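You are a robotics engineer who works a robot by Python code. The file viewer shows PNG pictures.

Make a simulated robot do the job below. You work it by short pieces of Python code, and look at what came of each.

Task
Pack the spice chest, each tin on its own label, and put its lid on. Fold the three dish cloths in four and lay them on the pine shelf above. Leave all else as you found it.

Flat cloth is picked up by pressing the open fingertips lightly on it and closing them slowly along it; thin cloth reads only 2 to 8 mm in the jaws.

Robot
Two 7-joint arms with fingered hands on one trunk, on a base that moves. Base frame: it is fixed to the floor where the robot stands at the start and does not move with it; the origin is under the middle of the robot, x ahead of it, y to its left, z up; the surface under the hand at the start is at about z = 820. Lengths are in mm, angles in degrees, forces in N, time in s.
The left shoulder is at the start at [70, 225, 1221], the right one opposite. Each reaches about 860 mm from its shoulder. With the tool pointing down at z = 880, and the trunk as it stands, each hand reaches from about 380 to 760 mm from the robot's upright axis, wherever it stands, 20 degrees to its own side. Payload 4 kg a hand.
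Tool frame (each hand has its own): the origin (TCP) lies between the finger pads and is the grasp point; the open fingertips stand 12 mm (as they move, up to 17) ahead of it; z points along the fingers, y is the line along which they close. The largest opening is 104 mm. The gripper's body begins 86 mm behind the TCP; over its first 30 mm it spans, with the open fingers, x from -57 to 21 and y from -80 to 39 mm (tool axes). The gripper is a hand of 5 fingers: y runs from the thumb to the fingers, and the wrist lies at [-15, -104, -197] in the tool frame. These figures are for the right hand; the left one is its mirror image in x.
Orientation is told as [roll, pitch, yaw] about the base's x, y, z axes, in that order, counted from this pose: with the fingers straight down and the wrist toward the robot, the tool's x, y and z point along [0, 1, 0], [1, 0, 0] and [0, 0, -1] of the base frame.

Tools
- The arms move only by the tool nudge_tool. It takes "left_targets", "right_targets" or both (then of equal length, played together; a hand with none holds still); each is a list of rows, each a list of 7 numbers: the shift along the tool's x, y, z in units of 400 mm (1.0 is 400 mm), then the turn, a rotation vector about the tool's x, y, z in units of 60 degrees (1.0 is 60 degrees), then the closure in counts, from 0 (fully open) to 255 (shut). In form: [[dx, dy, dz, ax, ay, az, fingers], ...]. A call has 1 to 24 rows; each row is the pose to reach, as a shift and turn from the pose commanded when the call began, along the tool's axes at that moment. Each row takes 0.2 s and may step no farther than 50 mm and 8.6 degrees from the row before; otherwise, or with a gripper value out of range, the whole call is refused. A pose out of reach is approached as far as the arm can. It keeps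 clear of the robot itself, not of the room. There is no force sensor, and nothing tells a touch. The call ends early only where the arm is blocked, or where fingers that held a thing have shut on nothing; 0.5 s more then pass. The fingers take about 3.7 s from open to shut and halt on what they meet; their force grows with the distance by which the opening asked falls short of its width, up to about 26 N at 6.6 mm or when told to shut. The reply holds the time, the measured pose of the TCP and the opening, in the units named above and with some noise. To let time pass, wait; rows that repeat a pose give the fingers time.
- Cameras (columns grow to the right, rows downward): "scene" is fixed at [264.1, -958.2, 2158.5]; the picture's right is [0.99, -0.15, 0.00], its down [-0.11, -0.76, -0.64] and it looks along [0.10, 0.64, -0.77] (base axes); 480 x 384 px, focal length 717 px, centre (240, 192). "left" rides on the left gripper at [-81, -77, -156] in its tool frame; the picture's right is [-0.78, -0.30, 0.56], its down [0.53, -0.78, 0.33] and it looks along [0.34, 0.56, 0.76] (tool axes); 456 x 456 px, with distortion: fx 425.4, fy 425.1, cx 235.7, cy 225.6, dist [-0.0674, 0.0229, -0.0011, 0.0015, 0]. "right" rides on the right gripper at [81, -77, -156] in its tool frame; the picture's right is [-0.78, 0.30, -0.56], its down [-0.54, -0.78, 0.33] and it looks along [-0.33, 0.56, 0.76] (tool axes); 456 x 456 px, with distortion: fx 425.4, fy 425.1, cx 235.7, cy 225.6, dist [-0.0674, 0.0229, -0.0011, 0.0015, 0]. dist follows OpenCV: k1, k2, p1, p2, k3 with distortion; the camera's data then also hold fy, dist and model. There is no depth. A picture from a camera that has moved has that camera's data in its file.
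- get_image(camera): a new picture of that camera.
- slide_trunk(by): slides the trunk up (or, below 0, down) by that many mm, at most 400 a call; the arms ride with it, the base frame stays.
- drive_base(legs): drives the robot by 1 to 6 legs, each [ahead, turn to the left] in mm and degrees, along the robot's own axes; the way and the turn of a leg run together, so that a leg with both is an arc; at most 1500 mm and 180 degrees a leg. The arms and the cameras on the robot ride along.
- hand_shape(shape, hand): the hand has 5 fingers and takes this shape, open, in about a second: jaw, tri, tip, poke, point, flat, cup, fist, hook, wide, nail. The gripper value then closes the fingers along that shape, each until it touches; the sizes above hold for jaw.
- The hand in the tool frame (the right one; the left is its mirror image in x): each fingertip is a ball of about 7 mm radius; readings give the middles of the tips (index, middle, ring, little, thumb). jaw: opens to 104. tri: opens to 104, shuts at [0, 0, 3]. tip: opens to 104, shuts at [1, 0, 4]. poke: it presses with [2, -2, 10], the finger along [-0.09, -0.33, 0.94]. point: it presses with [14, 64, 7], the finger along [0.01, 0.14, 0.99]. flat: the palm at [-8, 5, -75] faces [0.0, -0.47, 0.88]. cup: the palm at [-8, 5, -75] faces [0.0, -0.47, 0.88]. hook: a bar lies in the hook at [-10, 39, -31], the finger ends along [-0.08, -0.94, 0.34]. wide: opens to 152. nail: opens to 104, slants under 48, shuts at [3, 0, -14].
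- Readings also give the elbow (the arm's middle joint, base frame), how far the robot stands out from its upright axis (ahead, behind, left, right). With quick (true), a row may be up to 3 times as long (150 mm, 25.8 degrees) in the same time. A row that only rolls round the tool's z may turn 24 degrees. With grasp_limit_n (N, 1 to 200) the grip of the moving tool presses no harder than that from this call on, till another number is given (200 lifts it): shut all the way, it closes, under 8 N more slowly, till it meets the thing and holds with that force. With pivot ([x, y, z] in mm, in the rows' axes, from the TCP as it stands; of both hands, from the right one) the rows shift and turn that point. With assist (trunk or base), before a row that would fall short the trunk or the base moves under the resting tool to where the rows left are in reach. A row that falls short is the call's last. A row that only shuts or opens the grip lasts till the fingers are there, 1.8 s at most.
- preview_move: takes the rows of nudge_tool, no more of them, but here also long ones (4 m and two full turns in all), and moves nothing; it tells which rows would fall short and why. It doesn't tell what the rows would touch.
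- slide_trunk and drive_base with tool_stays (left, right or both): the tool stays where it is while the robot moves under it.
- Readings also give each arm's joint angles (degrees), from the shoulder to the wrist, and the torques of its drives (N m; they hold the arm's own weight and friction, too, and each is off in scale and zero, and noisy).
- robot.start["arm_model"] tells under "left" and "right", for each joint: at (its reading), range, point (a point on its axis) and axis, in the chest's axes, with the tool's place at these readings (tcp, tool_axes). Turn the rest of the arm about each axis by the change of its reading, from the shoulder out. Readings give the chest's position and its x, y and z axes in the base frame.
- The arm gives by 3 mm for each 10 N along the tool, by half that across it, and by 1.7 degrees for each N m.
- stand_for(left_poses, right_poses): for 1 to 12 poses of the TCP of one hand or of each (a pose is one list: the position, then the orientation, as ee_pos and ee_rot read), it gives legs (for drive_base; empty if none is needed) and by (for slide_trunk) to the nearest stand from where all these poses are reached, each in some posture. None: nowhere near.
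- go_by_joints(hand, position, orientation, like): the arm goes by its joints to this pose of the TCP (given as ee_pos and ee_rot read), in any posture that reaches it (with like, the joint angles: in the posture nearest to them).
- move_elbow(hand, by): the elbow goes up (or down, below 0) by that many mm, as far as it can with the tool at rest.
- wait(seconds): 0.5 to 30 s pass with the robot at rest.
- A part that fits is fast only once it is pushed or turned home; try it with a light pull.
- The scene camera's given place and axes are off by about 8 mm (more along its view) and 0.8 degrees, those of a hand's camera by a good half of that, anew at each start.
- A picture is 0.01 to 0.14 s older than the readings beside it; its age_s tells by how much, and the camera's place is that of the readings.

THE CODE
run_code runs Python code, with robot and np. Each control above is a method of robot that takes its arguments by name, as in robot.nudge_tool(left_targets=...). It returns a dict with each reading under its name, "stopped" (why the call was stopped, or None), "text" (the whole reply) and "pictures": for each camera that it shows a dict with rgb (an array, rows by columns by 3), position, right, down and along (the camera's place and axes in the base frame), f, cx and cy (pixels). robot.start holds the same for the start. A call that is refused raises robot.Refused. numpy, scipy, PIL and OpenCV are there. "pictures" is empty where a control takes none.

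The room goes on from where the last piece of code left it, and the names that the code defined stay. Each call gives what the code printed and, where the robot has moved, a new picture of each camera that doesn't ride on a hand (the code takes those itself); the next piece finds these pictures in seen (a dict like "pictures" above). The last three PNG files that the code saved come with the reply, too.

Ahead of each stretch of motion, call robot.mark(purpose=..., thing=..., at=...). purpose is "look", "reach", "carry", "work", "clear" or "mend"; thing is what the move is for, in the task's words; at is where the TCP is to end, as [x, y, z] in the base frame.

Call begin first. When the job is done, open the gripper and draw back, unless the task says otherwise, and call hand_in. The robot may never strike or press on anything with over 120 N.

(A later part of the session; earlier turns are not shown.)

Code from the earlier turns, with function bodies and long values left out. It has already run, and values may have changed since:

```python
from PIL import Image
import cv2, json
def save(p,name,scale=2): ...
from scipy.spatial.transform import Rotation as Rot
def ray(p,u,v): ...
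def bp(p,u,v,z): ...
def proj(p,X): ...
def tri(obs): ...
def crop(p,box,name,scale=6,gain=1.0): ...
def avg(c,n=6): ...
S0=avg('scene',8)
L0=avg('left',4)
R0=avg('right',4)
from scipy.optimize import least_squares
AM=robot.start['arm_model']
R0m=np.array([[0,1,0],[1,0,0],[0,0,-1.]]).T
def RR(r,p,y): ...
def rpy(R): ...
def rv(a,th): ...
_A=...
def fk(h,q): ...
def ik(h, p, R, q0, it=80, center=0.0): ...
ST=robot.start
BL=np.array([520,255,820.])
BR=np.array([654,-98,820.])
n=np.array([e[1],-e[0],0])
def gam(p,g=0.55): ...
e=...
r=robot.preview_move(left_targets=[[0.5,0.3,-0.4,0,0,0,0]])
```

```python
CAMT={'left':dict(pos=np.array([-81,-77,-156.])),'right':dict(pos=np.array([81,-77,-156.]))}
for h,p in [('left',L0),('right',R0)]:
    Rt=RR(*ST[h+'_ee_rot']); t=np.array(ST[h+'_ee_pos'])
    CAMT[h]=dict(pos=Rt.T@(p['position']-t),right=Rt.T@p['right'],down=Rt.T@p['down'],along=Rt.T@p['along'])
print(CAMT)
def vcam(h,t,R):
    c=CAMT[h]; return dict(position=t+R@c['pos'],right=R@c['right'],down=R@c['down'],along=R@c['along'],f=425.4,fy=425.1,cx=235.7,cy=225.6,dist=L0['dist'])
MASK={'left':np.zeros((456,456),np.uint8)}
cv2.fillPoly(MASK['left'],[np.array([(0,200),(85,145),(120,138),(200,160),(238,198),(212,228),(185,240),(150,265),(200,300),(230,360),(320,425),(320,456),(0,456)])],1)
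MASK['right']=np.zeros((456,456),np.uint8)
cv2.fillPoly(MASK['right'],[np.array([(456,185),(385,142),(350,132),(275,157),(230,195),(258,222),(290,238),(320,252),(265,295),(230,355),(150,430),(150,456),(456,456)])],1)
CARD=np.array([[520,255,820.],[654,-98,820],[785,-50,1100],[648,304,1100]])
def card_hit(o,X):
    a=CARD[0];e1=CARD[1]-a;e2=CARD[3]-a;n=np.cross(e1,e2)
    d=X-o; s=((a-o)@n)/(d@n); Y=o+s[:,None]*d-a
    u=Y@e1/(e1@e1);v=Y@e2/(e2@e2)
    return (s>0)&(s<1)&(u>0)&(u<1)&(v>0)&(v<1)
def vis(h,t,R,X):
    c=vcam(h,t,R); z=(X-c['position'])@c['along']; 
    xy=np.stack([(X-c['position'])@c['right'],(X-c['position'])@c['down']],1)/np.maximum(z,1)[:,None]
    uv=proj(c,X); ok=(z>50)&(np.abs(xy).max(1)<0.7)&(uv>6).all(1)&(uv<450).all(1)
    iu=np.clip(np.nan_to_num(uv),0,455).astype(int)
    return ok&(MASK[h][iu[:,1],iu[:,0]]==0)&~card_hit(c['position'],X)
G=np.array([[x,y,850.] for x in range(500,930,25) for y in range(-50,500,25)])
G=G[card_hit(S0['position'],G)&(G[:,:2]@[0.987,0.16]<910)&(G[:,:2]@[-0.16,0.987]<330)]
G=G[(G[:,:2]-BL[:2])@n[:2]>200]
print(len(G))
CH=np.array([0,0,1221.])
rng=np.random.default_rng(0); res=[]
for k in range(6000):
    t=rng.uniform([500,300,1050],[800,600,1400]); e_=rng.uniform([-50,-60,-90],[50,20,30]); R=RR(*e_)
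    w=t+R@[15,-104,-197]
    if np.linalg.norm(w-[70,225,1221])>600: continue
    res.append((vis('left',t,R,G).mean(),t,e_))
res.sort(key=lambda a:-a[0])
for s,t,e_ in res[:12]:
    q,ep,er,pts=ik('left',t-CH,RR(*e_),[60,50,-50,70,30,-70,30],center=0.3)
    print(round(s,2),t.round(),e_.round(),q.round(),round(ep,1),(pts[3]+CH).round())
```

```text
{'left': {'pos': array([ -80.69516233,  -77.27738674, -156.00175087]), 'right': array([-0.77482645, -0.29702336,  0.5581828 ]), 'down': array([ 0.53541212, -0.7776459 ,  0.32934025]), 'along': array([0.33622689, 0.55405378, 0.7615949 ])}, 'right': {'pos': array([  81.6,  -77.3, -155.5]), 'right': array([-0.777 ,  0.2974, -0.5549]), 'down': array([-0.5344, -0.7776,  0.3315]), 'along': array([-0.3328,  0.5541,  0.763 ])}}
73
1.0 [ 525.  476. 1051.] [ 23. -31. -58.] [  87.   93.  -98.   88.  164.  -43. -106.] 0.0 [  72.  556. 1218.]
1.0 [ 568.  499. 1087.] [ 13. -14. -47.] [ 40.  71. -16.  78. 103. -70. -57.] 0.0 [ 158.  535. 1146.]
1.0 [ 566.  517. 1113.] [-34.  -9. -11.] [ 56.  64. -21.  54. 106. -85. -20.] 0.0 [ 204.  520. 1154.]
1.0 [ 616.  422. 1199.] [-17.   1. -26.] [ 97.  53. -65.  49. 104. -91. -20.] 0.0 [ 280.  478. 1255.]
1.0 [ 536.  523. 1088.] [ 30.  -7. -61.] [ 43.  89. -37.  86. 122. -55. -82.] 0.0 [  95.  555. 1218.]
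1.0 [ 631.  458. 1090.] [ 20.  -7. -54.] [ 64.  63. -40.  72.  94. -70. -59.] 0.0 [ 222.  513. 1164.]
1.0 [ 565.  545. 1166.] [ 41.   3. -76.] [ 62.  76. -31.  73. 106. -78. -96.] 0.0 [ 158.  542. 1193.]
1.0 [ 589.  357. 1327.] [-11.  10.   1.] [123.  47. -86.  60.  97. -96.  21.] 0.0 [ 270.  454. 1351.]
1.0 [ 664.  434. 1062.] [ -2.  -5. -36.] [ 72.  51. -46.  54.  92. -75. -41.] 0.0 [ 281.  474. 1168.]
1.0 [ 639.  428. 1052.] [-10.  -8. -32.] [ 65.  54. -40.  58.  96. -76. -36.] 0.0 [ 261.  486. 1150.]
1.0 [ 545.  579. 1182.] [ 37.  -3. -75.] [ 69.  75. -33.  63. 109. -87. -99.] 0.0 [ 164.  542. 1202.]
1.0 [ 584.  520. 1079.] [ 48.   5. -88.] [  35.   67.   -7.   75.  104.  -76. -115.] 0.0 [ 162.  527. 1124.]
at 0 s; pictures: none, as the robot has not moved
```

```python
t=np.array([560,450,1120.]);e_=[0,-5,-35]
print(vis('left',t,RR(*e_),G).mean())
q1,ep,er,pts=ik('left',t-CH,RR(*e_),[50,55,-40,80,70,-80,-30],center=0.0); print(q1,ep,pts+CH)
q0=np.array(ST['left_joint angles'])
for s in np.linspace(0,1,9):
    tt,R,pts,_=fk('left',q0+(q1-q0)*s); print((tt+CH).round(),rpy(R).round(),(pts[3]+CH).round(),(tt+CH+R@[0,65,10]).round())
```

```text
0.8904109589041096
[ 55.95301805  65.89287288 -24.21047191  81.55318623  90.61668671
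 -83.81484772 -28.09932017] 7.103500008317085e-08 [[  69.8         155.1        1221.1       ]
 [  69.79520167  225.09999981 1221.09809667]
 [ 103.35203325  315.50745593 1198.48768024]
 [ 197.89075596  523.05019929 1156.50745168]
 [ 287.66799073  538.4649645  1200.62891052]
 [ 469.34091578  531.78794801 1307.46366964]
 [ 499.50247552  510.71494894 1266.60942843]]
[422. 125. 965.] [-1.  0.  0.] [161. 211. 903.] [487. 125. 955.]
[454. 136. 953.] [  6.   2. -13.] [190. 260. 915.] [517. 123. 942.]
[482. 159. 944.] [ 10.   5. -23.] [215. 307. 935.] [542. 136. 929.]
[507. 193. 942.] [ 11.   9. -30.] [233. 353. 964.] [563. 164. 922.]
[529. 237. 951.] [ 10.  12. -35.] [245. 395. 998.] [580. 203. 928.]
[546. 286. 973.] [  8.  12. -38.] [ 247.  435. 1037.] [595. 250. 949.]
[ 558.  339. 1008.] [  5.   9. -39.] [ 240.  470. 1078.] [607. 300. 987.]
[ 563.  393. 1057.] [  2.   4. -38.] [ 224.  499. 1118.] [ 614.  354. 1043.]
[ 560.  450. 1120.] [  0.  -5. -35.] [ 198.  523. 1157.] [ 614.  412. 1116.]
at 0 s; pictures: none, as the robot has not moved
```

```python
r=robot.get_image(camera='left'); print(r.keys()); print(r['text'])
```

```text
dict_keys(['stopped', 'text', 'taken', 'pictures'])
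taken
at 0 s; pictures: none, as the robot has not moved
```

```python
GR={'left':0,'right':0}
def upd(r):
    global ST
    if 'left_ee_pos' in r: ST=r
    if r.get('stopped'): print('STOPPED:',r['stopped'])
    return r
def pose(h): return np.array(ST[h+'_ee_pos'],float),RR(*ST[h+'_ee_rot'])
def show(hs=('left','right')):
    for h in hs: print(h,ST[h+'_ee_pos'],ST[h+'_ee_rot'],'open',ST[h+'_opening'],'q',np.round(ST[h+'_joint angles']).astype(int).tolist(),'elb',ST[h+'_elbow'])
    print('base',ST['robot x, y, heading'],'chest',ST['chest position'],'t',ST['time_s'])
def o2c(o): return float(np.clip(255*(1-o/104.),0,255))
def asR(r): 
    r=np.array(r,float); return r if r.shape==(3,3) else RR(*r)
def dense(p0,R0,g0,wps,rad=60):
    P=[np.array(p0,float)];Rs=[R0];Gs=[g0]
    for w in wps:
        P.append(np.array(w[0],float));Rs.append(Rs[-1] if w[1] is None else asR(w[1]));Gs.append(Gs[-1] if len(w)<3 or w[2] is None else w[2])
    n=len(P)-1
    L=[max(np.linalg.norm(P[i+1]-P[i]),1e-6) for i in range(n)]
    def at(i,s):
        return P[i]+(P[i+1]-P[i])*s,Rot.from_rotvec(Rot.from_matrix(Rs[i+1]@Rs[i].T).as_rotvec()*s).as_matrix()@Rs[i],Gs[i]+(Gs[i+1]-Gs[i])*s
    def mix(a,b,s):
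        return a[0]+(b[0]-a[0])*s,Rot.from_rotvec(Rot.from_matrix(b[1]@a[1].T).as_rotvec()*s).as_matrix()@a[1],a[2]+(b[2]-a[2])*s
    rr=[0]+[min(wps[i-1][3] if len(wps[i-1])>3 else rad,0.48*L[i-1],0.48*L[i]) for i in range(1,n)]+[0]
    out=[]
    for i in range(n):
        s0,s1=rr[i]/L[i],1-rr[i+1]/L[i]
        for s in np.linspace(s0,s1,30): out.append(at(i,s))
        if i<n-1 and rr[i+1]>0:
            a,b,c=at(i,s1),at(i,1),at(i+1,rr[i+1]/L[i+1])
            for s in np.linspace(0,1,16)[1:-1]: out.append(mix(mix(a,b,s),mix(b,c,s),s))
    return out,mix
def cost(D,v,w):
    c=[0]
    for a,b in zip(D[:-1],D[1:]):
        c.append(c[-1]+max(np.linalg.norm(b[0]-a[0])/v,np.degrees(Rot.from_matrix(b[1]@a[1].T).magnitude())/w,abs(b[2]-a[2])/14.,1e-9))
    return np.array(c)
def profile(C,ein=(0.4,0.75),eout=(0.7,0.4,0.18)):
    n=max(0,int(np.ceil(C-sum(ein)-sum(eout))))
    st=list(ein)+[1]*n+list(eout)
    if C<1.0: st=[0.6,0.4] if C>0.15 else [1.]
    st=np.array(st); return np.cumsum(st)/st.sum()
def sample(D,mix,c,fr):
    out=[]
    for f in fr:
        x=f*c[-1]; i=min(max(np.searchsorted(c,x),1),len(c)-1)
        out.append(mix(D[i-1],D[i],float(np.clip((x-c[i-1])/(c[i]-c[i-1]),0,1))))
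    return out
def torows(p0,R0,seq):
    return [list(R0.T@(p-p0)/400)+list(np.degrees(Rot.from_matrix(R0.T@R).as_rotvec())/60)+[float(np.clip(g,0,255))] for p,R,g in seq]
def plan(left=None,right=None,v=46,w=8,rad=60,**kw):
    W={h:x for h,x in [('left',left),('right',right)] if x}
    Ds={h:dense(*pose(h),GR[h],W[h],rad) for h in W}; cs={h:cost(Ds[h][0],v,w) for h in W}
    fr=profile(max(c[-1] for c in cs.values()),**kw)
    return {h:sample(*Ds[h],cs[h],fr) for h in W}
def prev(seqs):
    k={}
    for h,s in seqs.items():
        if len(s)>24: s=[s[i] for i in np.linspace(0,len(s)-1,24).round().astype(int)]
        k[h+'_targets']=torows(*pose(h),s)
    t=robot.preview_move(**k)['text']; return '\n'.join(l for l in t.split('\n') if 'fingertips at' not in l)
def run(seqs,**kw):
    N=len(next(iter(seqs.values()))); base={h:pose(h) for h in seqs}; i=0
    nch=int(np.ceil(N/24)); sz=int(np.ceil(N/nch))
    while i<N:
        r=upd(robot.nudge_tool(**{h+'_targets':torows(*base[h],s[i:i+sz]) for h,s in seqs.items()},**kw))
        for h,s in seqs.items():
            l=s[i:i+sz][-1]; base[h]=(l[0],l[1]); GR[h]=l[2]
        if r['stopped']: return r
        i+=sz
    return r
def go(left=None,right=None,v=46,w=8,rad=60,nk={},check=True,**kw):
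    s=plan(left,right,v,w,rad,**kw)
    if check:
        t=prev(s)
        if 'would fall short: row' in t: print(t); raise RuntimeError('preview says short')
    return run(s,**nk)
robot.mark(purpose='look',thing='red tin, behind the card',at=[570,460,1120])
r=upd(robot.move_elbow(hand='left',by=170)); show()
s=plan(left=[([440,330,1090],[0,-3,-15]),([570,460,1120],[0,-5,-37])]); print(len(s['left']),prev(s))
```

```text
left [422.3, 125.6, 964.8] [-0.5, 0.0, 0.2] open 103.6 q [13, -1, -20, 138, -10, -115, 14] elb [161.0, 212.0, 903.0]
right [570.7, -262.4, 952.8] [0.0, 0.0, 0.0] open 103.6 q [55, 56, -58, 109, -135, 72, -131] elb [240.0, -488.0, 1115.0]
base [0.0, 0.8, 0.0] chest [0.2, -0.2, 1220.7] t 0.5
12 left hand would fall short: row 2, 3, 4, 5, 6, 7, 8, 9, 10, 11, 12 (row 2: the arm would meet the robot's body; short by 31.0 mm and 2.0 degrees; another posture of the arm reaches the last pose; with assist the robot looks for a place from which the rows are in reach)
at 0 s; pictures: scene
```

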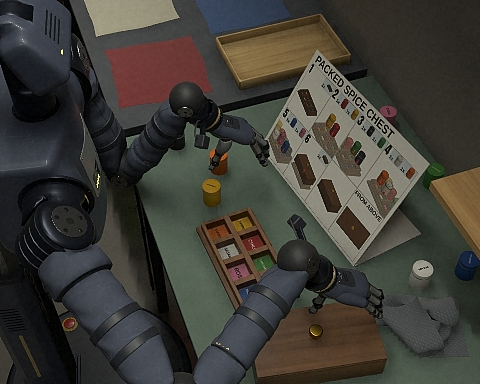

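```python
print(r['text'][:300])
T=([570,460,1120],[0,-5,-37])
for via in [([440,200,1050],[0,-25,-10]),([440,220,1000],[0,-15,-25]),([430,250,1000],[10,-10,-30]),([450,150,1050],[20,-15,-30]),([440,250,1050],[20,-20,-30]),([470,150,1100],[10,-20,-20])]:
    s=plan(left=[via,([480,400,1110],[5,-12,-35]),T]); print(via,len(s['left']),prev(s))
for t,e_ in [([430,430,1150],[0,-5,-30]),([420,380,1150],[0,-15,-20]),([480,480,1180],[0,-10,-30])]:
  q1,ep,er,pts=ik('left',np.array(t)-CH,RR(*e_),[40,55,-30,100,60,-80,-20],center=0.0); print(q1.round(),ep)
  for s in np.linspace(0,1,7):
    tt,R,pts,_=fk('left',q0+(q1-q0)*s); print('  ',(tt+CH).round(),rpy(R).round(),(pts[3]+CH).round(),(tt+CH+R@[0,65,10]).round())
```

```text
time_s: 0.5
left_ee_pos: [422.3, 125.6, 964.8]
left_ee_rot: [-0.5, 0.0, 0.2]
left_opening: 103.6
left_shape: jaw
left_fingertips: [[-5.7, 58.5, 3.1], [10.8, 58.8, 4.4], [27.7, 60.0, 0.0], [43.1, 56.4, -18.9], [0.4, -59.3, 1.5]]
left_joint angles: [12.7, -1.2, -19.5, 137.9, -9.5, -114.8, 13.8]
left_j
([440, 200, 1050], [0, -25, -10]) 13 left hand would fall short: row 3, 4, 5, 6 (row 3: joint 4 at its end (1 is at the shoulder); short by 30.0 mm and 7.0 degrees; another posture of the arm reaches the last pose; with assist the robot looks for a place from which the rows are in reach)
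([440, 220, 1000], [0, -15, -25]) 13 every row is in reach
([430, 250, 1000], [10, -10, -30]) 13 every row is in reach
([450, 150, 1050], [20, -15, -30]) 15 left hand would fall short: row 5, 6 (row 5: joint 4 at its end (1 is at the shoulder); short by 12.0 mm and 4.0 degrees; another posture of the arm reaches the last pose; with assist the robot looks for a place from which the rows are in reach)
([440, 250, 1050], [20, -20, -30]) 13 left hand would fall short: row 3, 4, 5, 6 (row 3: joint 4 at its end (1 is at the shoulder); short by 14.0 mm and 4.0 degrees; another posture of the arm reaches the last pose; with assist the robot looks for a place from which the rows are in reach)
([470, 150, 1100], [10, -20, -20]) 14 left hand would fall short: row 4, 5, 6, 7, 8, 9, 10, 11, 12, 13, 14 (row 4: the arm would meet the robot's body; short by 5.0 mm and 1.0 degrees; another posture of the arm reaches the last pose; with assist the robot looks for a place from which the rows are in reach)
[ 10.  72.  29. 110.  94. -91. -12.] 3.5051030038902986e-06
   [422. 125. 965.] [-1.  0.  0.] [161. 211. 903.] [487. 125. 955.]
   [434. 185. 933.] [ 3.  5. -7.] [158. 284. 908.] [498. 178. 917.]
   [440. 252. 922.] [  4.   8. -12.] [151. 354. 927.] [502. 240. 903.]
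   [442. 318. 939.] [  2.  10. -17.] [142. 417. 962.] [502. 300. 919.]
   [441. 374. 984.] [  1.   7. -21.] [ 130.  471. 1009.] [501. 352. 966.]
   [ 438.  414. 1056.] [ -1.   2. -25.] [ 117.  514. 1066.] [ 497.  387. 1043.]
   [ 430.  430. 1150.] [  0.  -5. -30.] [ 103.  542. 1132.] [ 487.  397. 1146.]
[  1.  64.  40. 127.  84. -85.   5.] 8.451712020842266e-06
   [422. 125. 965.] [-1.  0.  0.] [161. 211. 903.] [487. 125. 955.]
   [432. 186. 943.] [ 0.  2. -3.] [150. 277. 904.] [497. 183. 931.]
   [437. 249. 941.] [ 0.  2. -5.] [136. 340. 918.] [501. 243. 929.]
   [438. 306. 963.] [-0. -0. -7.] [122. 399. 945.] [503. 297. 953.]
   [ 436.  351. 1008.] [ -1.  -4. -10.] [108. 451. 983.] [ 501.  339. 1002.]
   [ 431.  377. 1072.] [ -1.  -9. -14.] [  96.  494. 1031.] [ 495.  361. 1072.]
   [ 420.  380. 1150.] [  0. -15. -20.] [  87.  526. 1086.] [ 481.  358. 1157.]
[ 24.  83.   7.  93. 105. -79. -24.] 0.0007635315944616629
   [422. 125. 965.] [-1.  0.  0.] [161. 211. 903.] [487. 125. 955.]
   [447. 176. 929.] [  6.   5. -12.] [170. 294. 913.] [509. 163. 914.]
   [463. 242. 914.] [  7.  10. -21.] [173. 371. 943.] [522. 220. 893.]
   [474. 314. 928.] [  5.  12. -27.] [168. 440. 990.] [529. 287. 905.]
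   [481. 383. 977.] [  1.   9. -30.] [ 154.  496. 1050.] [535. 352. 957.]
   [ 484.  440. 1062.] [ -1.   2. -30.] [ 132.  534. 1121.] [ 540.  408. 1050.]
   [ 480.  480. 1180.] [  0. -10. -30.] [ 103.  553. 1196.] [ 537.  447. 1181.]
at 0 s; pictures: scene
```

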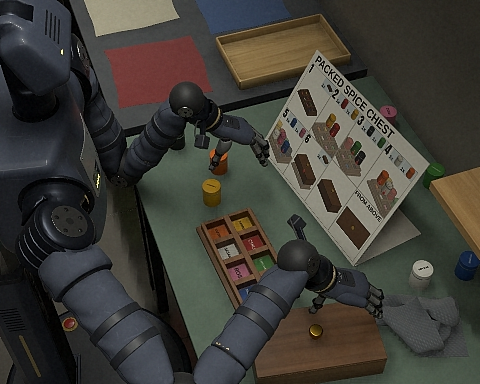

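```python
def chestT():
    return np.array(ST['chest position'],float),np.array(ST['chest axes'],float).T
def simq(h,seq,q=None,T=None,pr=True,center=0.0):
    c,A=chestT() if T is None else T; q=np.array(ST[h+'_joint angles']) if q is None else q; out=[]
    for p,R,g in seq:
        q,ep,er,pts=ik(h,A.T@(p-c),A.T@R,q,center=center); W=pts@A.T+c; out.append((q,W,ep,er))
        if pr: print(p.round(),rpy(R).round(),'q',q.round(),'elb',W[3].round(),'wr',W[5].round(),round(ep,1))
    return out
s=plan(left=[([435,240,1005],[8,-12,-28]),([480,400,1110],[5,-12,-35]),T]); print(prev(s)); o=simq('left',s['left'])
```

```text
every row is in reach
[424. 137. 969.] [ 0. -1. -2.] q [  12.    1.  -17.  139.   -6. -114.   11.] elb [160. 222. 903.] wr [ 315.  156. 1164.] 0.0
[426. 158. 976.] [ 1. -4. -8.] q [  12.    4.  -12.  141.    1. -112.    6.] elb [158. 241. 902.] wr [ 311.  184. 1166.] 0.0
[429. 187. 986.] [  3.  -7. -15.] q [  11.    8.   -4.  143.   12. -109.   -1.] elb [153. 267. 904.] wr [ 307.  222. 1170.] 0.0
[433. 219. 999.] [  5. -10. -22.] q [  11.   12.    6.  143.   25. -106.   -9.] elb [152. 293. 908.] wr [ 305.  266. 1177.] 0.0
[ 441.  258. 1018.] [  7. -12. -28.] q [  14.   16.   16.  140.   39. -106.  -16.] elb [163. 320. 918.] wr [ 311.  315. 1191.] 0.0
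[ 450.  294. 1041.] [  7. -12. -30.] q [  18.   20.   22.  134.   47. -109.  -19.] elb [185. 344. 934.] wr [ 322.  359. 1213.] 0.0
[ 460.  330. 1064.] [  6. -12. -32.] q [  24.   24.   26.  128.   54. -112.  -22.] elb [206. 368. 955.] wr [ 335.  400. 1236.] 0.0
[ 471.  366. 1088.] [  6. -12. -34.] q [  29.   29.   28.  120.   58. -114.  -25.] elb [224. 391. 980.] wr [ 349.  442. 1260.] 0.0
[ 491.  401. 1106.] [  4. -11. -35.] q [  35.   33.   27.  109.   60. -115.  -29.] elb [ 241.  412. 1009.] wr [ 376.  480. 1280.] 0.0
[ 523.  429. 1115.] [  3.  -9. -36.] q [  43.   37.   22.   96.   60. -113.  -33.] elb [ 260.  428. 1042.] wr [ 419.  512. 1295.] 0.0
[ 549.  446. 1118.] [  1.  -7. -36.] q [  49.   38.   16.   86.   58. -112.  -37.] elb [ 274.  435. 1067.] wr [ 454.  530. 1302.] 0.0
[ 563.  456. 1119.] [  0.  -6. -37.] q [  53.   39.   13.   79.   57. -111.  -39.] elb [ 283.  437. 1083.] wr [ 473.  540. 1306.] 0.0
[ 570.  460. 1120.] [  0.  -5. -37.] q [  55.   39.   12.   76.   57. -111.  -40.] elb [ 287.  438. 1091.] wr [ 482.  545. 1307.] 0.0
at 0 s; pictures: scene
```

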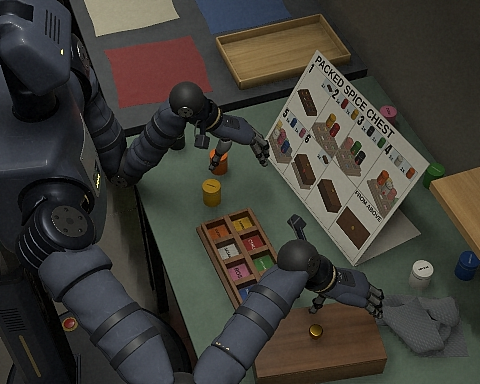

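```python
robot.mark(purpose='look',thing='red tin, behind the card',at=[570,460,1120])
run(s); show()
L1=avg('left',4); S1=avg('scene',6)
crop(gam(L1,0.75),(0,0,456,456),'a.png',2); crop(gam(S1,0.75),(0,0,480,384),'b.png',3)
```

```text
left [570.2, 460.4, 1119.6] [-0.4, -4.9, -37.2] open 103.6 q [54, 50, -2, 76, 72, -101, -36] elb [253.0, 477.0, 1111.0]
right [571.1, -262.2, 952.5] [0.0, 0.0, 0.0] open 103.6 q [55, 56, -58, 109, -135, 72, -131] elb [241.0, -488.0, 1114.0]
base [0.0, 0.8, 0.0] chest [0.4, 0.0, 1220.6] t 3.4
at 3 s; pictures: scene, a.png, b.png
```

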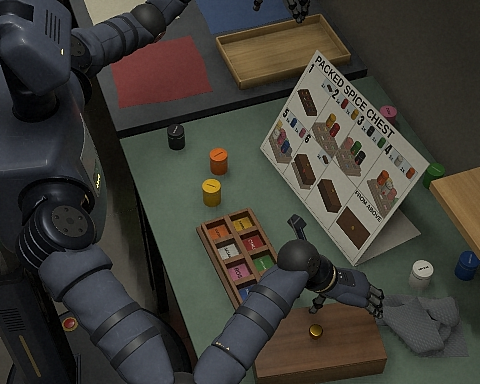

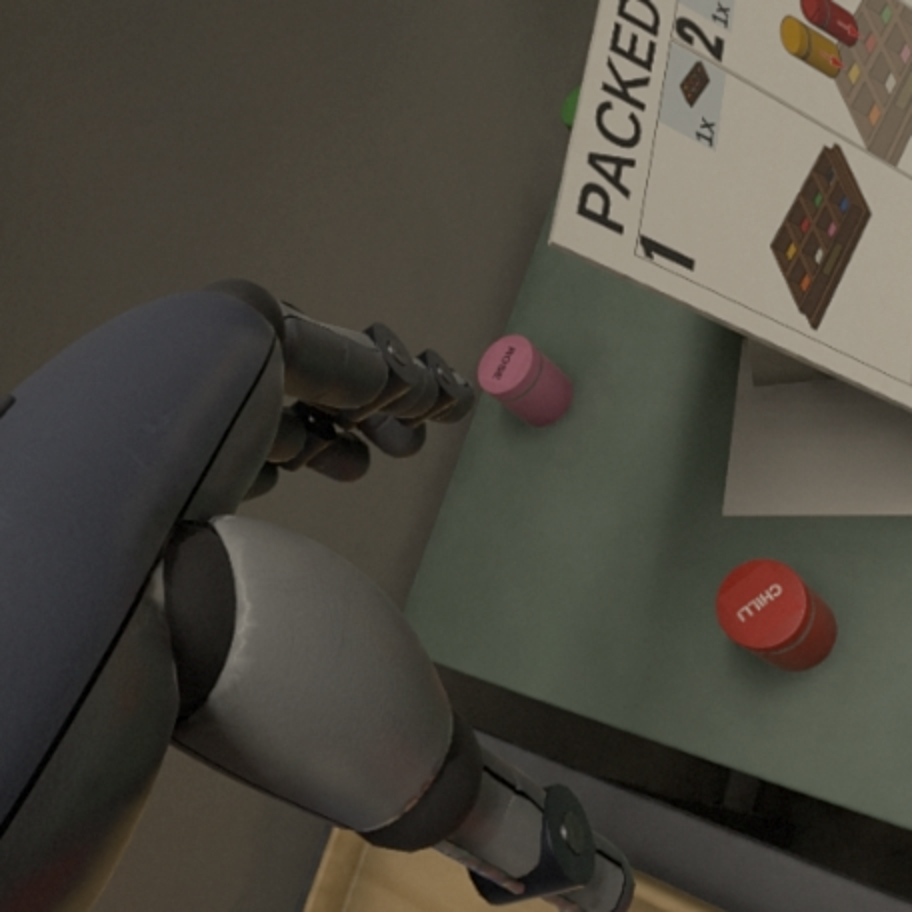

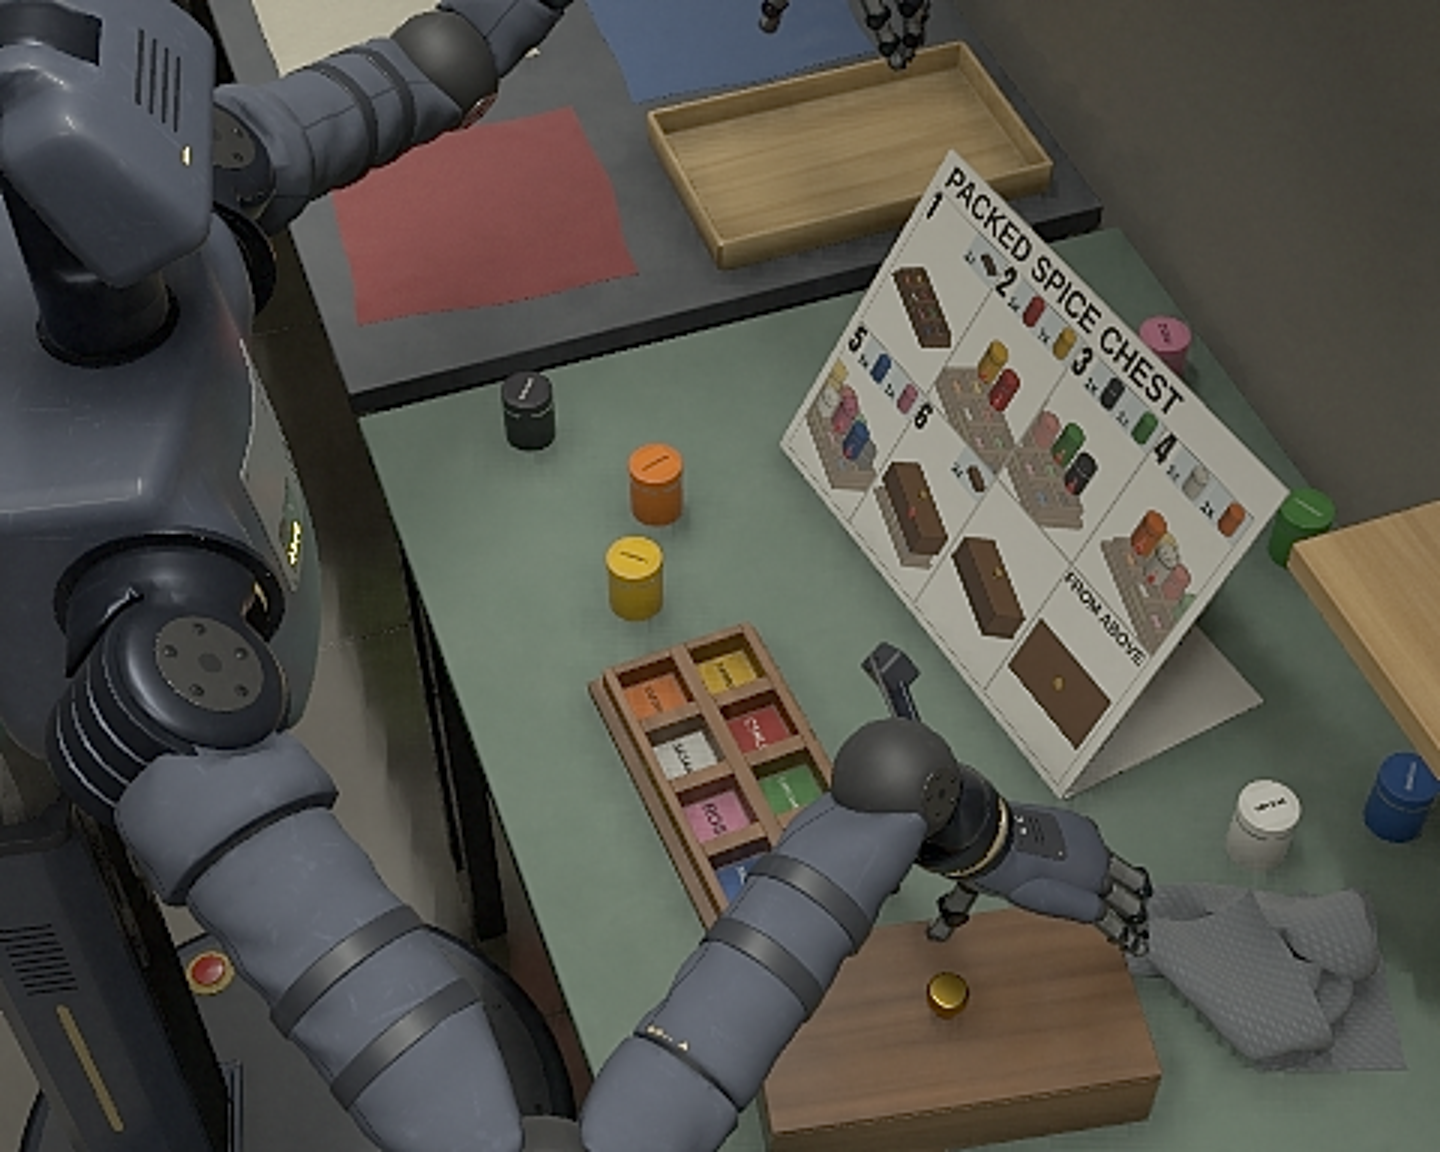

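```python
from PIL import ImageDraw
def zoom(p,box,name,scale=6,g=0.7,marks=None,polys=None,step=10):
    im=Image.fromarray(gam(p,g)['rgb']).crop(box); im=im.resize((im.width*scale,im.height*scale),Image.BICUBIC); d=ImageDraw.Draw(im)
    f=lambda u,v:((u-box[0]+0.5)*scale,(v-box[1]+0.5)*scale)
    if step:
        for u in range((box[0]//step+1)*step,box[2],step):
            x,_=f(u,0); d.line([(x,0),(x,8)],fill=(255,255,0)); d.text((x+2,8),str(u),fill=(255,255,0))
        for v in range((box[1]//step+1)*step,box[3],step):
            _,y=f(0,v); d.line([(0,y),(8,y)],fill=(255,255,0)); d.text((10,y-5),str(v),fill=(255,255,0))
    for m in (marks if marks is not None else []):
        x,y=f(*m); d.line([(x-5,y),(x+5,y)],fill=(0,255,255)); d.line([(x,y-5),(x,y+5)],fill=(0,255,255))
    for pl in (polys or []):
        d.line([f(*m) for m in pl],fill=(0,255,255),width=1)
    im.save(name); return im
def circ(c,r,n=48): a=np.linspace(0,2*np.pi,n); return np.array(c)+np.stack([r*np.cos(a),r*np.sin(a),0*a],1)
def tipsW(h,S=None):
    S=S or ST; return np.array(S[h+'_ee_pos'])+np.array(S[h+'_fingertips'])@RR(*S[h+'_ee_rot']).T
print('pink',tri([(L1,252.5,182),(S1,388,111)]))
print('cardTL',tri([(L1,275,121),(S1,316.7,50)]))
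print('tray',tri([(L1,167.5,414),(S1,350.5,54)]))
for z in [860,870,880]: print(bp(L1,381,302,z))
print(bp(L1,361.5,257,822),bp(L1,456,257,822),bp(L1,372,169,822))
ST1=ST
zoom(L1,(200,130,456,360),'a.png',5,marks=proj(L1,tipsW('left')),step=20)
zoom(S1,(230,0,400,130),'b.png',7,marks=proj(S1,tipsW('left')))
zoom(S0,(190,110,290,210),'c.png',9,marks=proj(S0,tipsW('left',robot.start)))
```

```text
pink (array([845.1937866 , 326.1647447 , 870.42319123]), [0.6404317943248756, 0.6404317943247815])
cardTL (array([ 644.45458815,  346.55671075, 1078.64453047]), [2.211867179369228, 2.2118671793688827])
tray (array([842.4850989 , 660.40896255, 795.63855121]), [6.567787203828345, 6.567787203828109])
[620.22791022 404.53745025 860.        ]
[616.05159148 405.69602534 870.        ]
[611.87527273 406.85460043 880.        ]
[680.06342212 361.19294803 822.        ] [585.56712529 327.11406549 822.        ] [719.78797558 251.26073969 822.        ]
at 3 s; pictures: a.png, b.png, c.png
```

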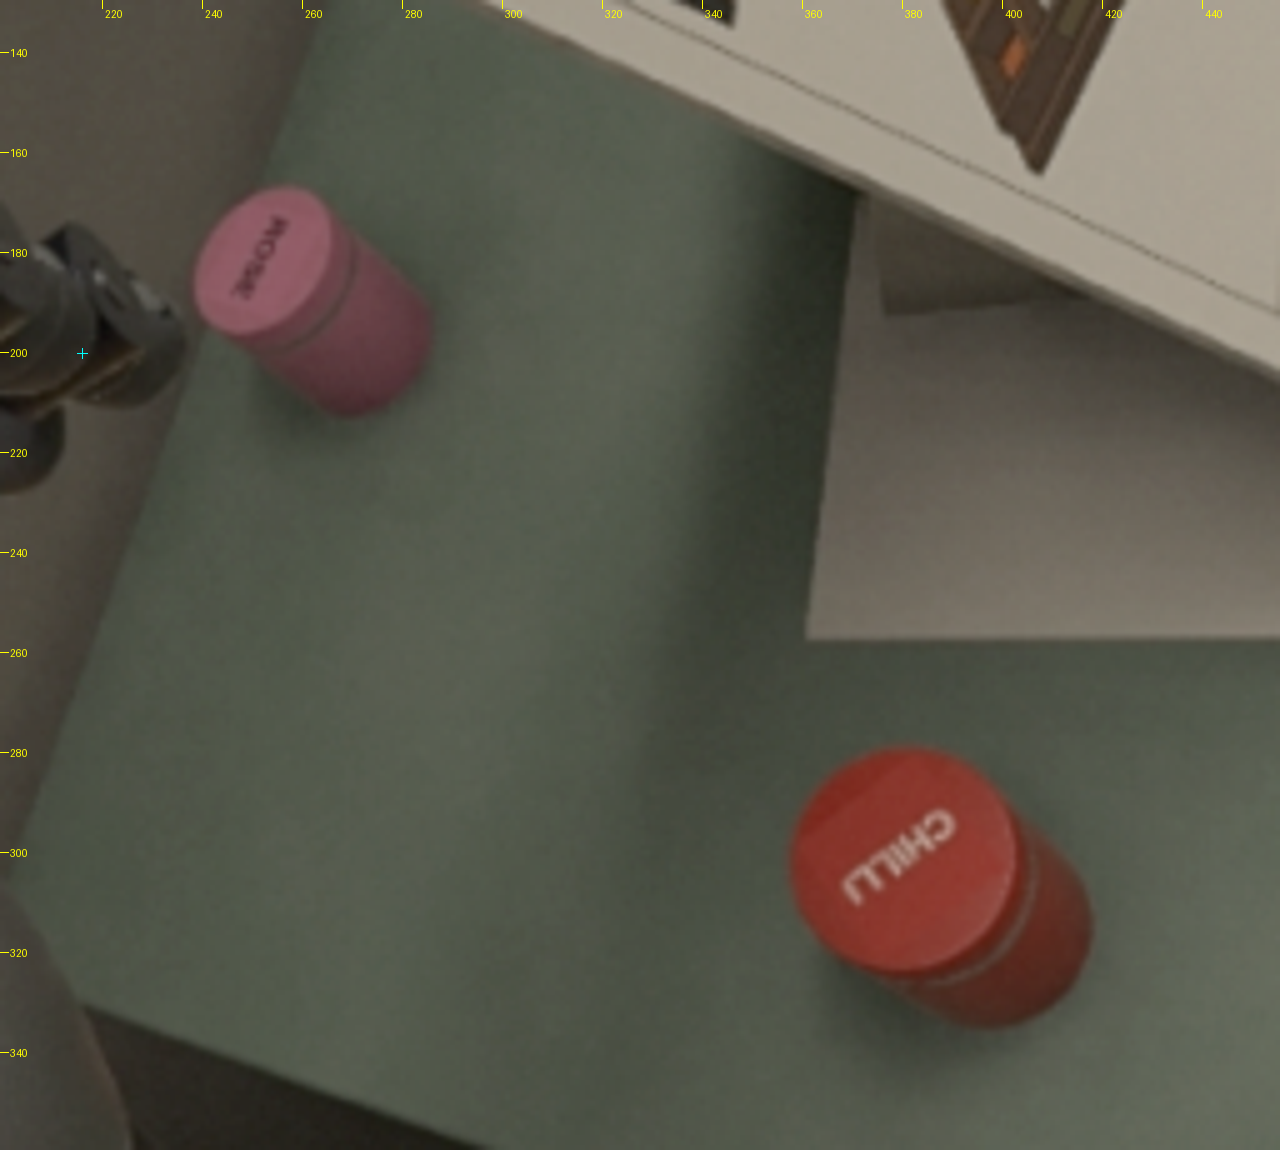

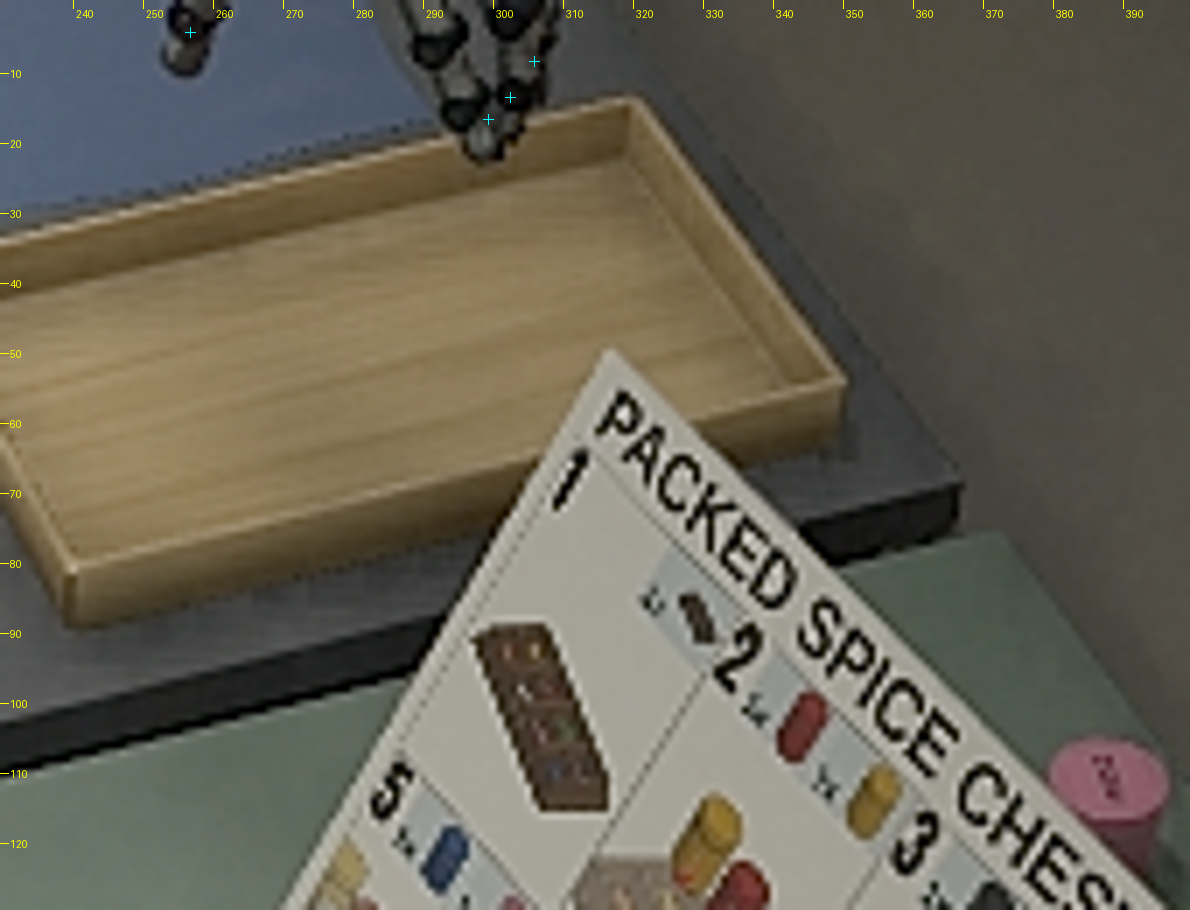

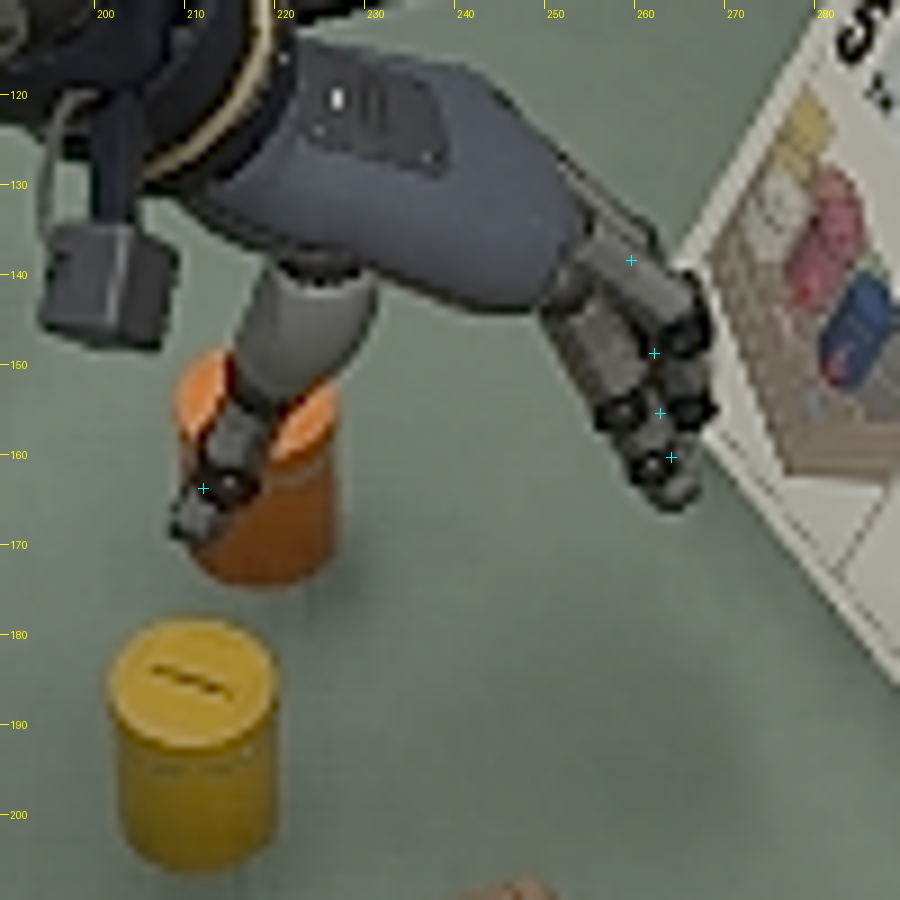

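```python
ST0=robot.start
zoom(L0,(130,150,250,250),'a.png',9,g=0.45,marks=proj(L0,tipsW('left',ST0)))
zoom(R0,(220,150,340,250),'b.png',9,g=0.45,marks=proj(R0,tipsW('right',ST0)))
zoom(S0,(295,270,395,335),'c.png',12,g=0.6,marks=proj(S0,tipsW('right',ST0)))
print(proj(L0,tipsW('left',ST0)),proj(R0,tipsW('right',ST0)))
```

```text
[[217.22590991 200.60321489]
 [195.16606898 218.1441474 ]
 [166.57221275 230.46573262]
 [122.17841135 239.93177238]
 [288.34456956 441.41402353]] [[257.52756179 202.58567026]
 [279.38718779 221.12214933]
 [307.55067494 232.77349668]
 [354.16865102 240.90926424]
 [185.45934916 443.01411229]]
at 3 s; pictures: a.png, b.png, c.png
```

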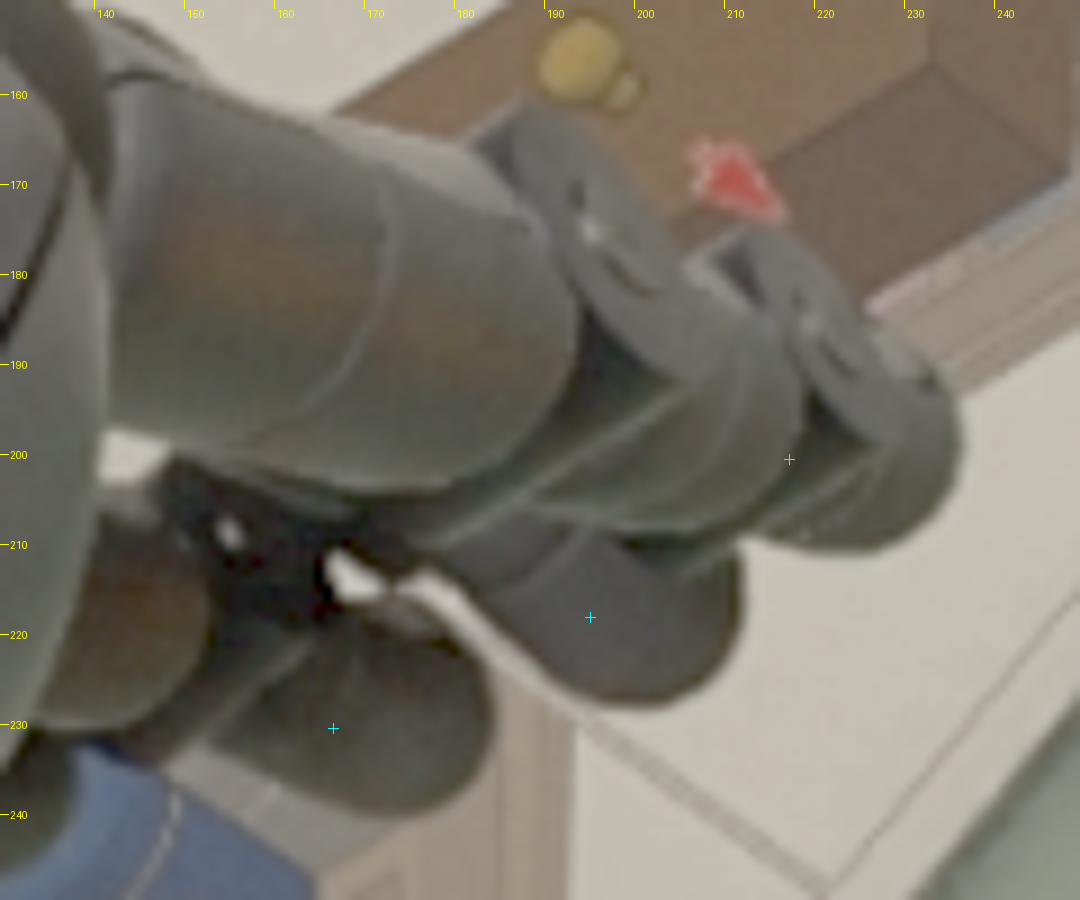

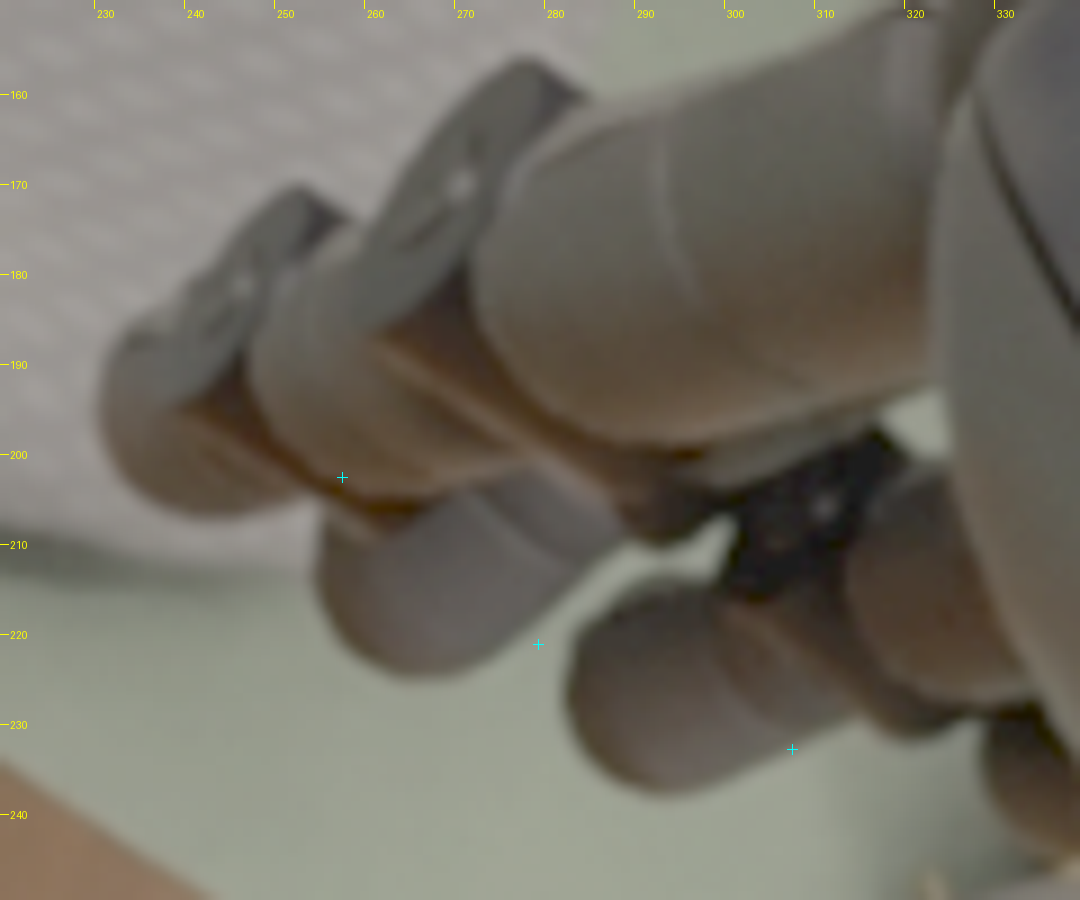

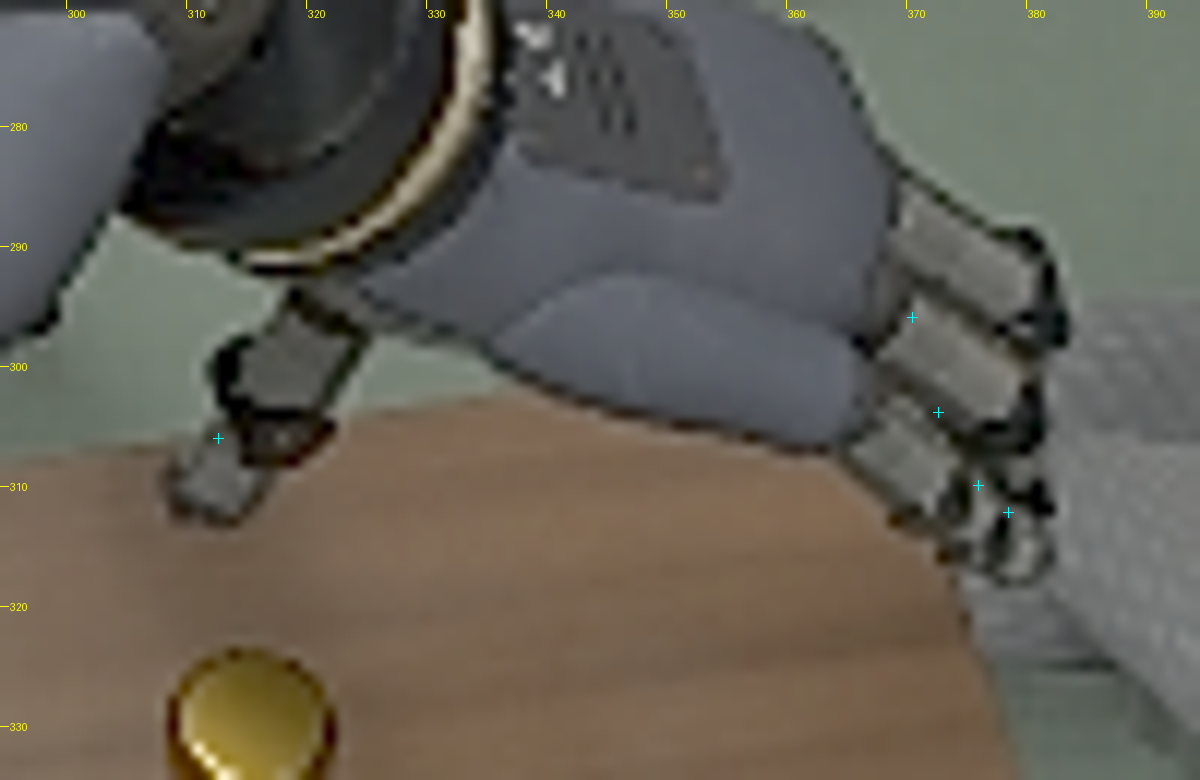

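```python
from scipy.ndimage import map_coordinates, gaussian_filter
CAL={c:np.zeros(6) for c in ['scene','left','right']}
V={'S0':('scene',S0),'S1':('scene',S1),'L0':('left',L0),'L1':('left',L1),'R0':('right',R0)}
def cor(cam,p,cal=None):
    d=(cal or CAL)[cam]; M=np.stack([p['right'],p['down'],p['along']],1); M=Rot.from_matrix(M).as_matrix()
    q=dict(p); q['position']=np.array(p['position'])+M@d[:3]; M2=M@Rot.from_rotvec(np.radians(d[3:])).as_matrix()
    q['right'],q['down'],q['along']=M2.T; return q
def C(n): return cor(*V[n])
def snap(p,uv,nrm,rng=3.0,sig=0.7,thr=4):
    im=gaussian_filter(gam(p,0.7)['rgb'].astype(float),(sig,sig,0)); s=np.arange(-rng,rng+.01,0.25); out=[]
    for (u,v),n_ in zip(uv,nrm):
        if not(2<u<im.shape[1]-3 and 2<v<im.shape[0]-3): out.append([np.nan]*2); continue
        pr=np.stack([map_coordinates(im[...,k],[v+s*n_[1],u+s*n_[0]],order=1,mode='nearest') for k in range(3)],1)
        g=np.linalg.norm(pr[4:]-pr[:-4],axis=1); ss=s[2:-2]; i=g.argmax()
        if g[i]<thr or i==0 or i==len(g)-1: out.append([np.nan]*2); continue
        w=np.clip(g-0.7*g[i],0,None); w[np.abs(ss-ss[i])>1.5]=0; o=(w*ss).sum()/w.sum()
        out.append([u+o*n_[0],v+o*n_[1]])
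    return np.array(out)
def undist(p,uv):
    uv=np.array(uv,float).reshape(-1,2)
    if 'dist' in p:
        K=np.array([[p['f'],0,p['cx']],[0,p['fy'],p['cy']],[0,0,1]]); return cv2.undistortPoints(uv[:,None,:],K,np.array(p['dist']))[:,0]
    return (uv-[p['cx'],p['cy']])/p['f']
def bpn(p,xy,z):
    d=xy[:,:1]*p['right']+xy[:,1:]*p['down']+p['along']; s=(z-p['position'][2])/d[:,2]; return p['position']+d*s[:,None],s
def snapcirc(p,c,r,arc=None,rng=3.0,n=48):
    a=np.linspace(0,2*np.pi,n,endpoint=False)
    if arc is not None:
        dd=p['position'][:2]-np.array(c[:2]); a0=np.arctan2(dd[1],dd[0]); a=a0+np.radians(np.linspace(arc[0],arc[1],n//2))
    E=np.stack([np.cos(a),np.sin(a),0*a],1); T=np.stack([-np.sin(a),np.cos(a),0*a],1)
    uv=proj(p,c+r*E); tg=proj(p,c+r*E+0.1*T)-uv; nr=np.stack([tg[:,1],-tg[:,0]],1); nr/=np.linalg.norm(nr,axis=1)[:,None]
    e=snap(p,uv,nr,rng); return e[~np.isnan(e[:,0])]
def fitcirc(p,u,v,z,r=22,fix=False,rngs=(4,2.5,2),arc=None):
    c=bp(p,u,v,z)
    for rg_ in rngs:
        e=snapcirc(p,c,r,arc=arc,rng=rg_); X,s=bpn(p,undist(p,e),z)
        f=least_squares(lambda w:(np.linalg.norm(X[:,:2]-w[:2],axis=1)-(r if fix else w[2]))*p['f']/s,[c[0],c[1],r],loss='cauchy',f_scale=0.4)
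        c=np.array([f.x[0],f.x[1],z]); r=r if fix else f.x[2]
    return c,r,e[np.abs(f.fun)<1.0],np.abs(f.fun).mean()
EO=[] # (view,tin,'top'/'bot',pts)
for vn,tn,u,v in [('S1','yellow',211.2,185.3),('S1','orange',218.2,154.7),('S1','black',175.5,130),('S1','white',422.7,267.7),('S1','blue',469.5,259),('S1','green',434.7,169.3),('S1','pink',387.8,111),
                  ('L1','pink',252.3,181.5),('L1','red',380.3,301),('L0','yellow',340,446),('L0','orange',193,446),('R0','white',144,18)]:
    c,r,e,m=fitcirc(V[vn][1],u,v,870); print(vn,tn,c.round(1),round(r,2),len(e),round(m,2)); EO.append([vn,tn,'top',e])
zoom(L0,(150,380,420,456),'a.png',5,marks=np.vstack([x[3] for x in EO if x[0]=='L0']))
zoom(R0,(80,0,200,90),'b.png',7,marks=np.vstack([x[3] for x in EO if x[0]=='R0']))
zoom(S1,(160,100,480,300),'c.png',5,marks=np.vstack([x[3][::3] for x in EO if x[0]=='S1']))
```

```text
S1 yellow [359.3 142.2 870. ] 21.63 48 0.1
S1 orange [389. 240. 870.] 21.52 48 0.09
S1 black [292.4 340.5 870. ] 21.78 38 0.26
S1 white [ 782.  -158.5  870. ] 21.89 48 0.11
S1 blue [ 890.6 -149.6  870. ] 21.48 32 0.27
S1 green [901.5 113.5 870. ] 21.47 43 0.3
S1 pink [844.5 326.6 870. ] 21.73 41 0.28
L1 pink [848.  325.5 870. ] 22.19 48 0.1
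L1 red [617.8 405.4 870. ] 21.97 48 0.1
L0 yellow [357.2 147.  870. ] 25.14 15 0.21
L0 orange [393.8 244.7 870. ] 21.38 12 0.65
R0 white [ 785.5 -145.5  870. ] 22.19 34 0.14
at 3 s; pictures: a.png, b.png, c.png
```

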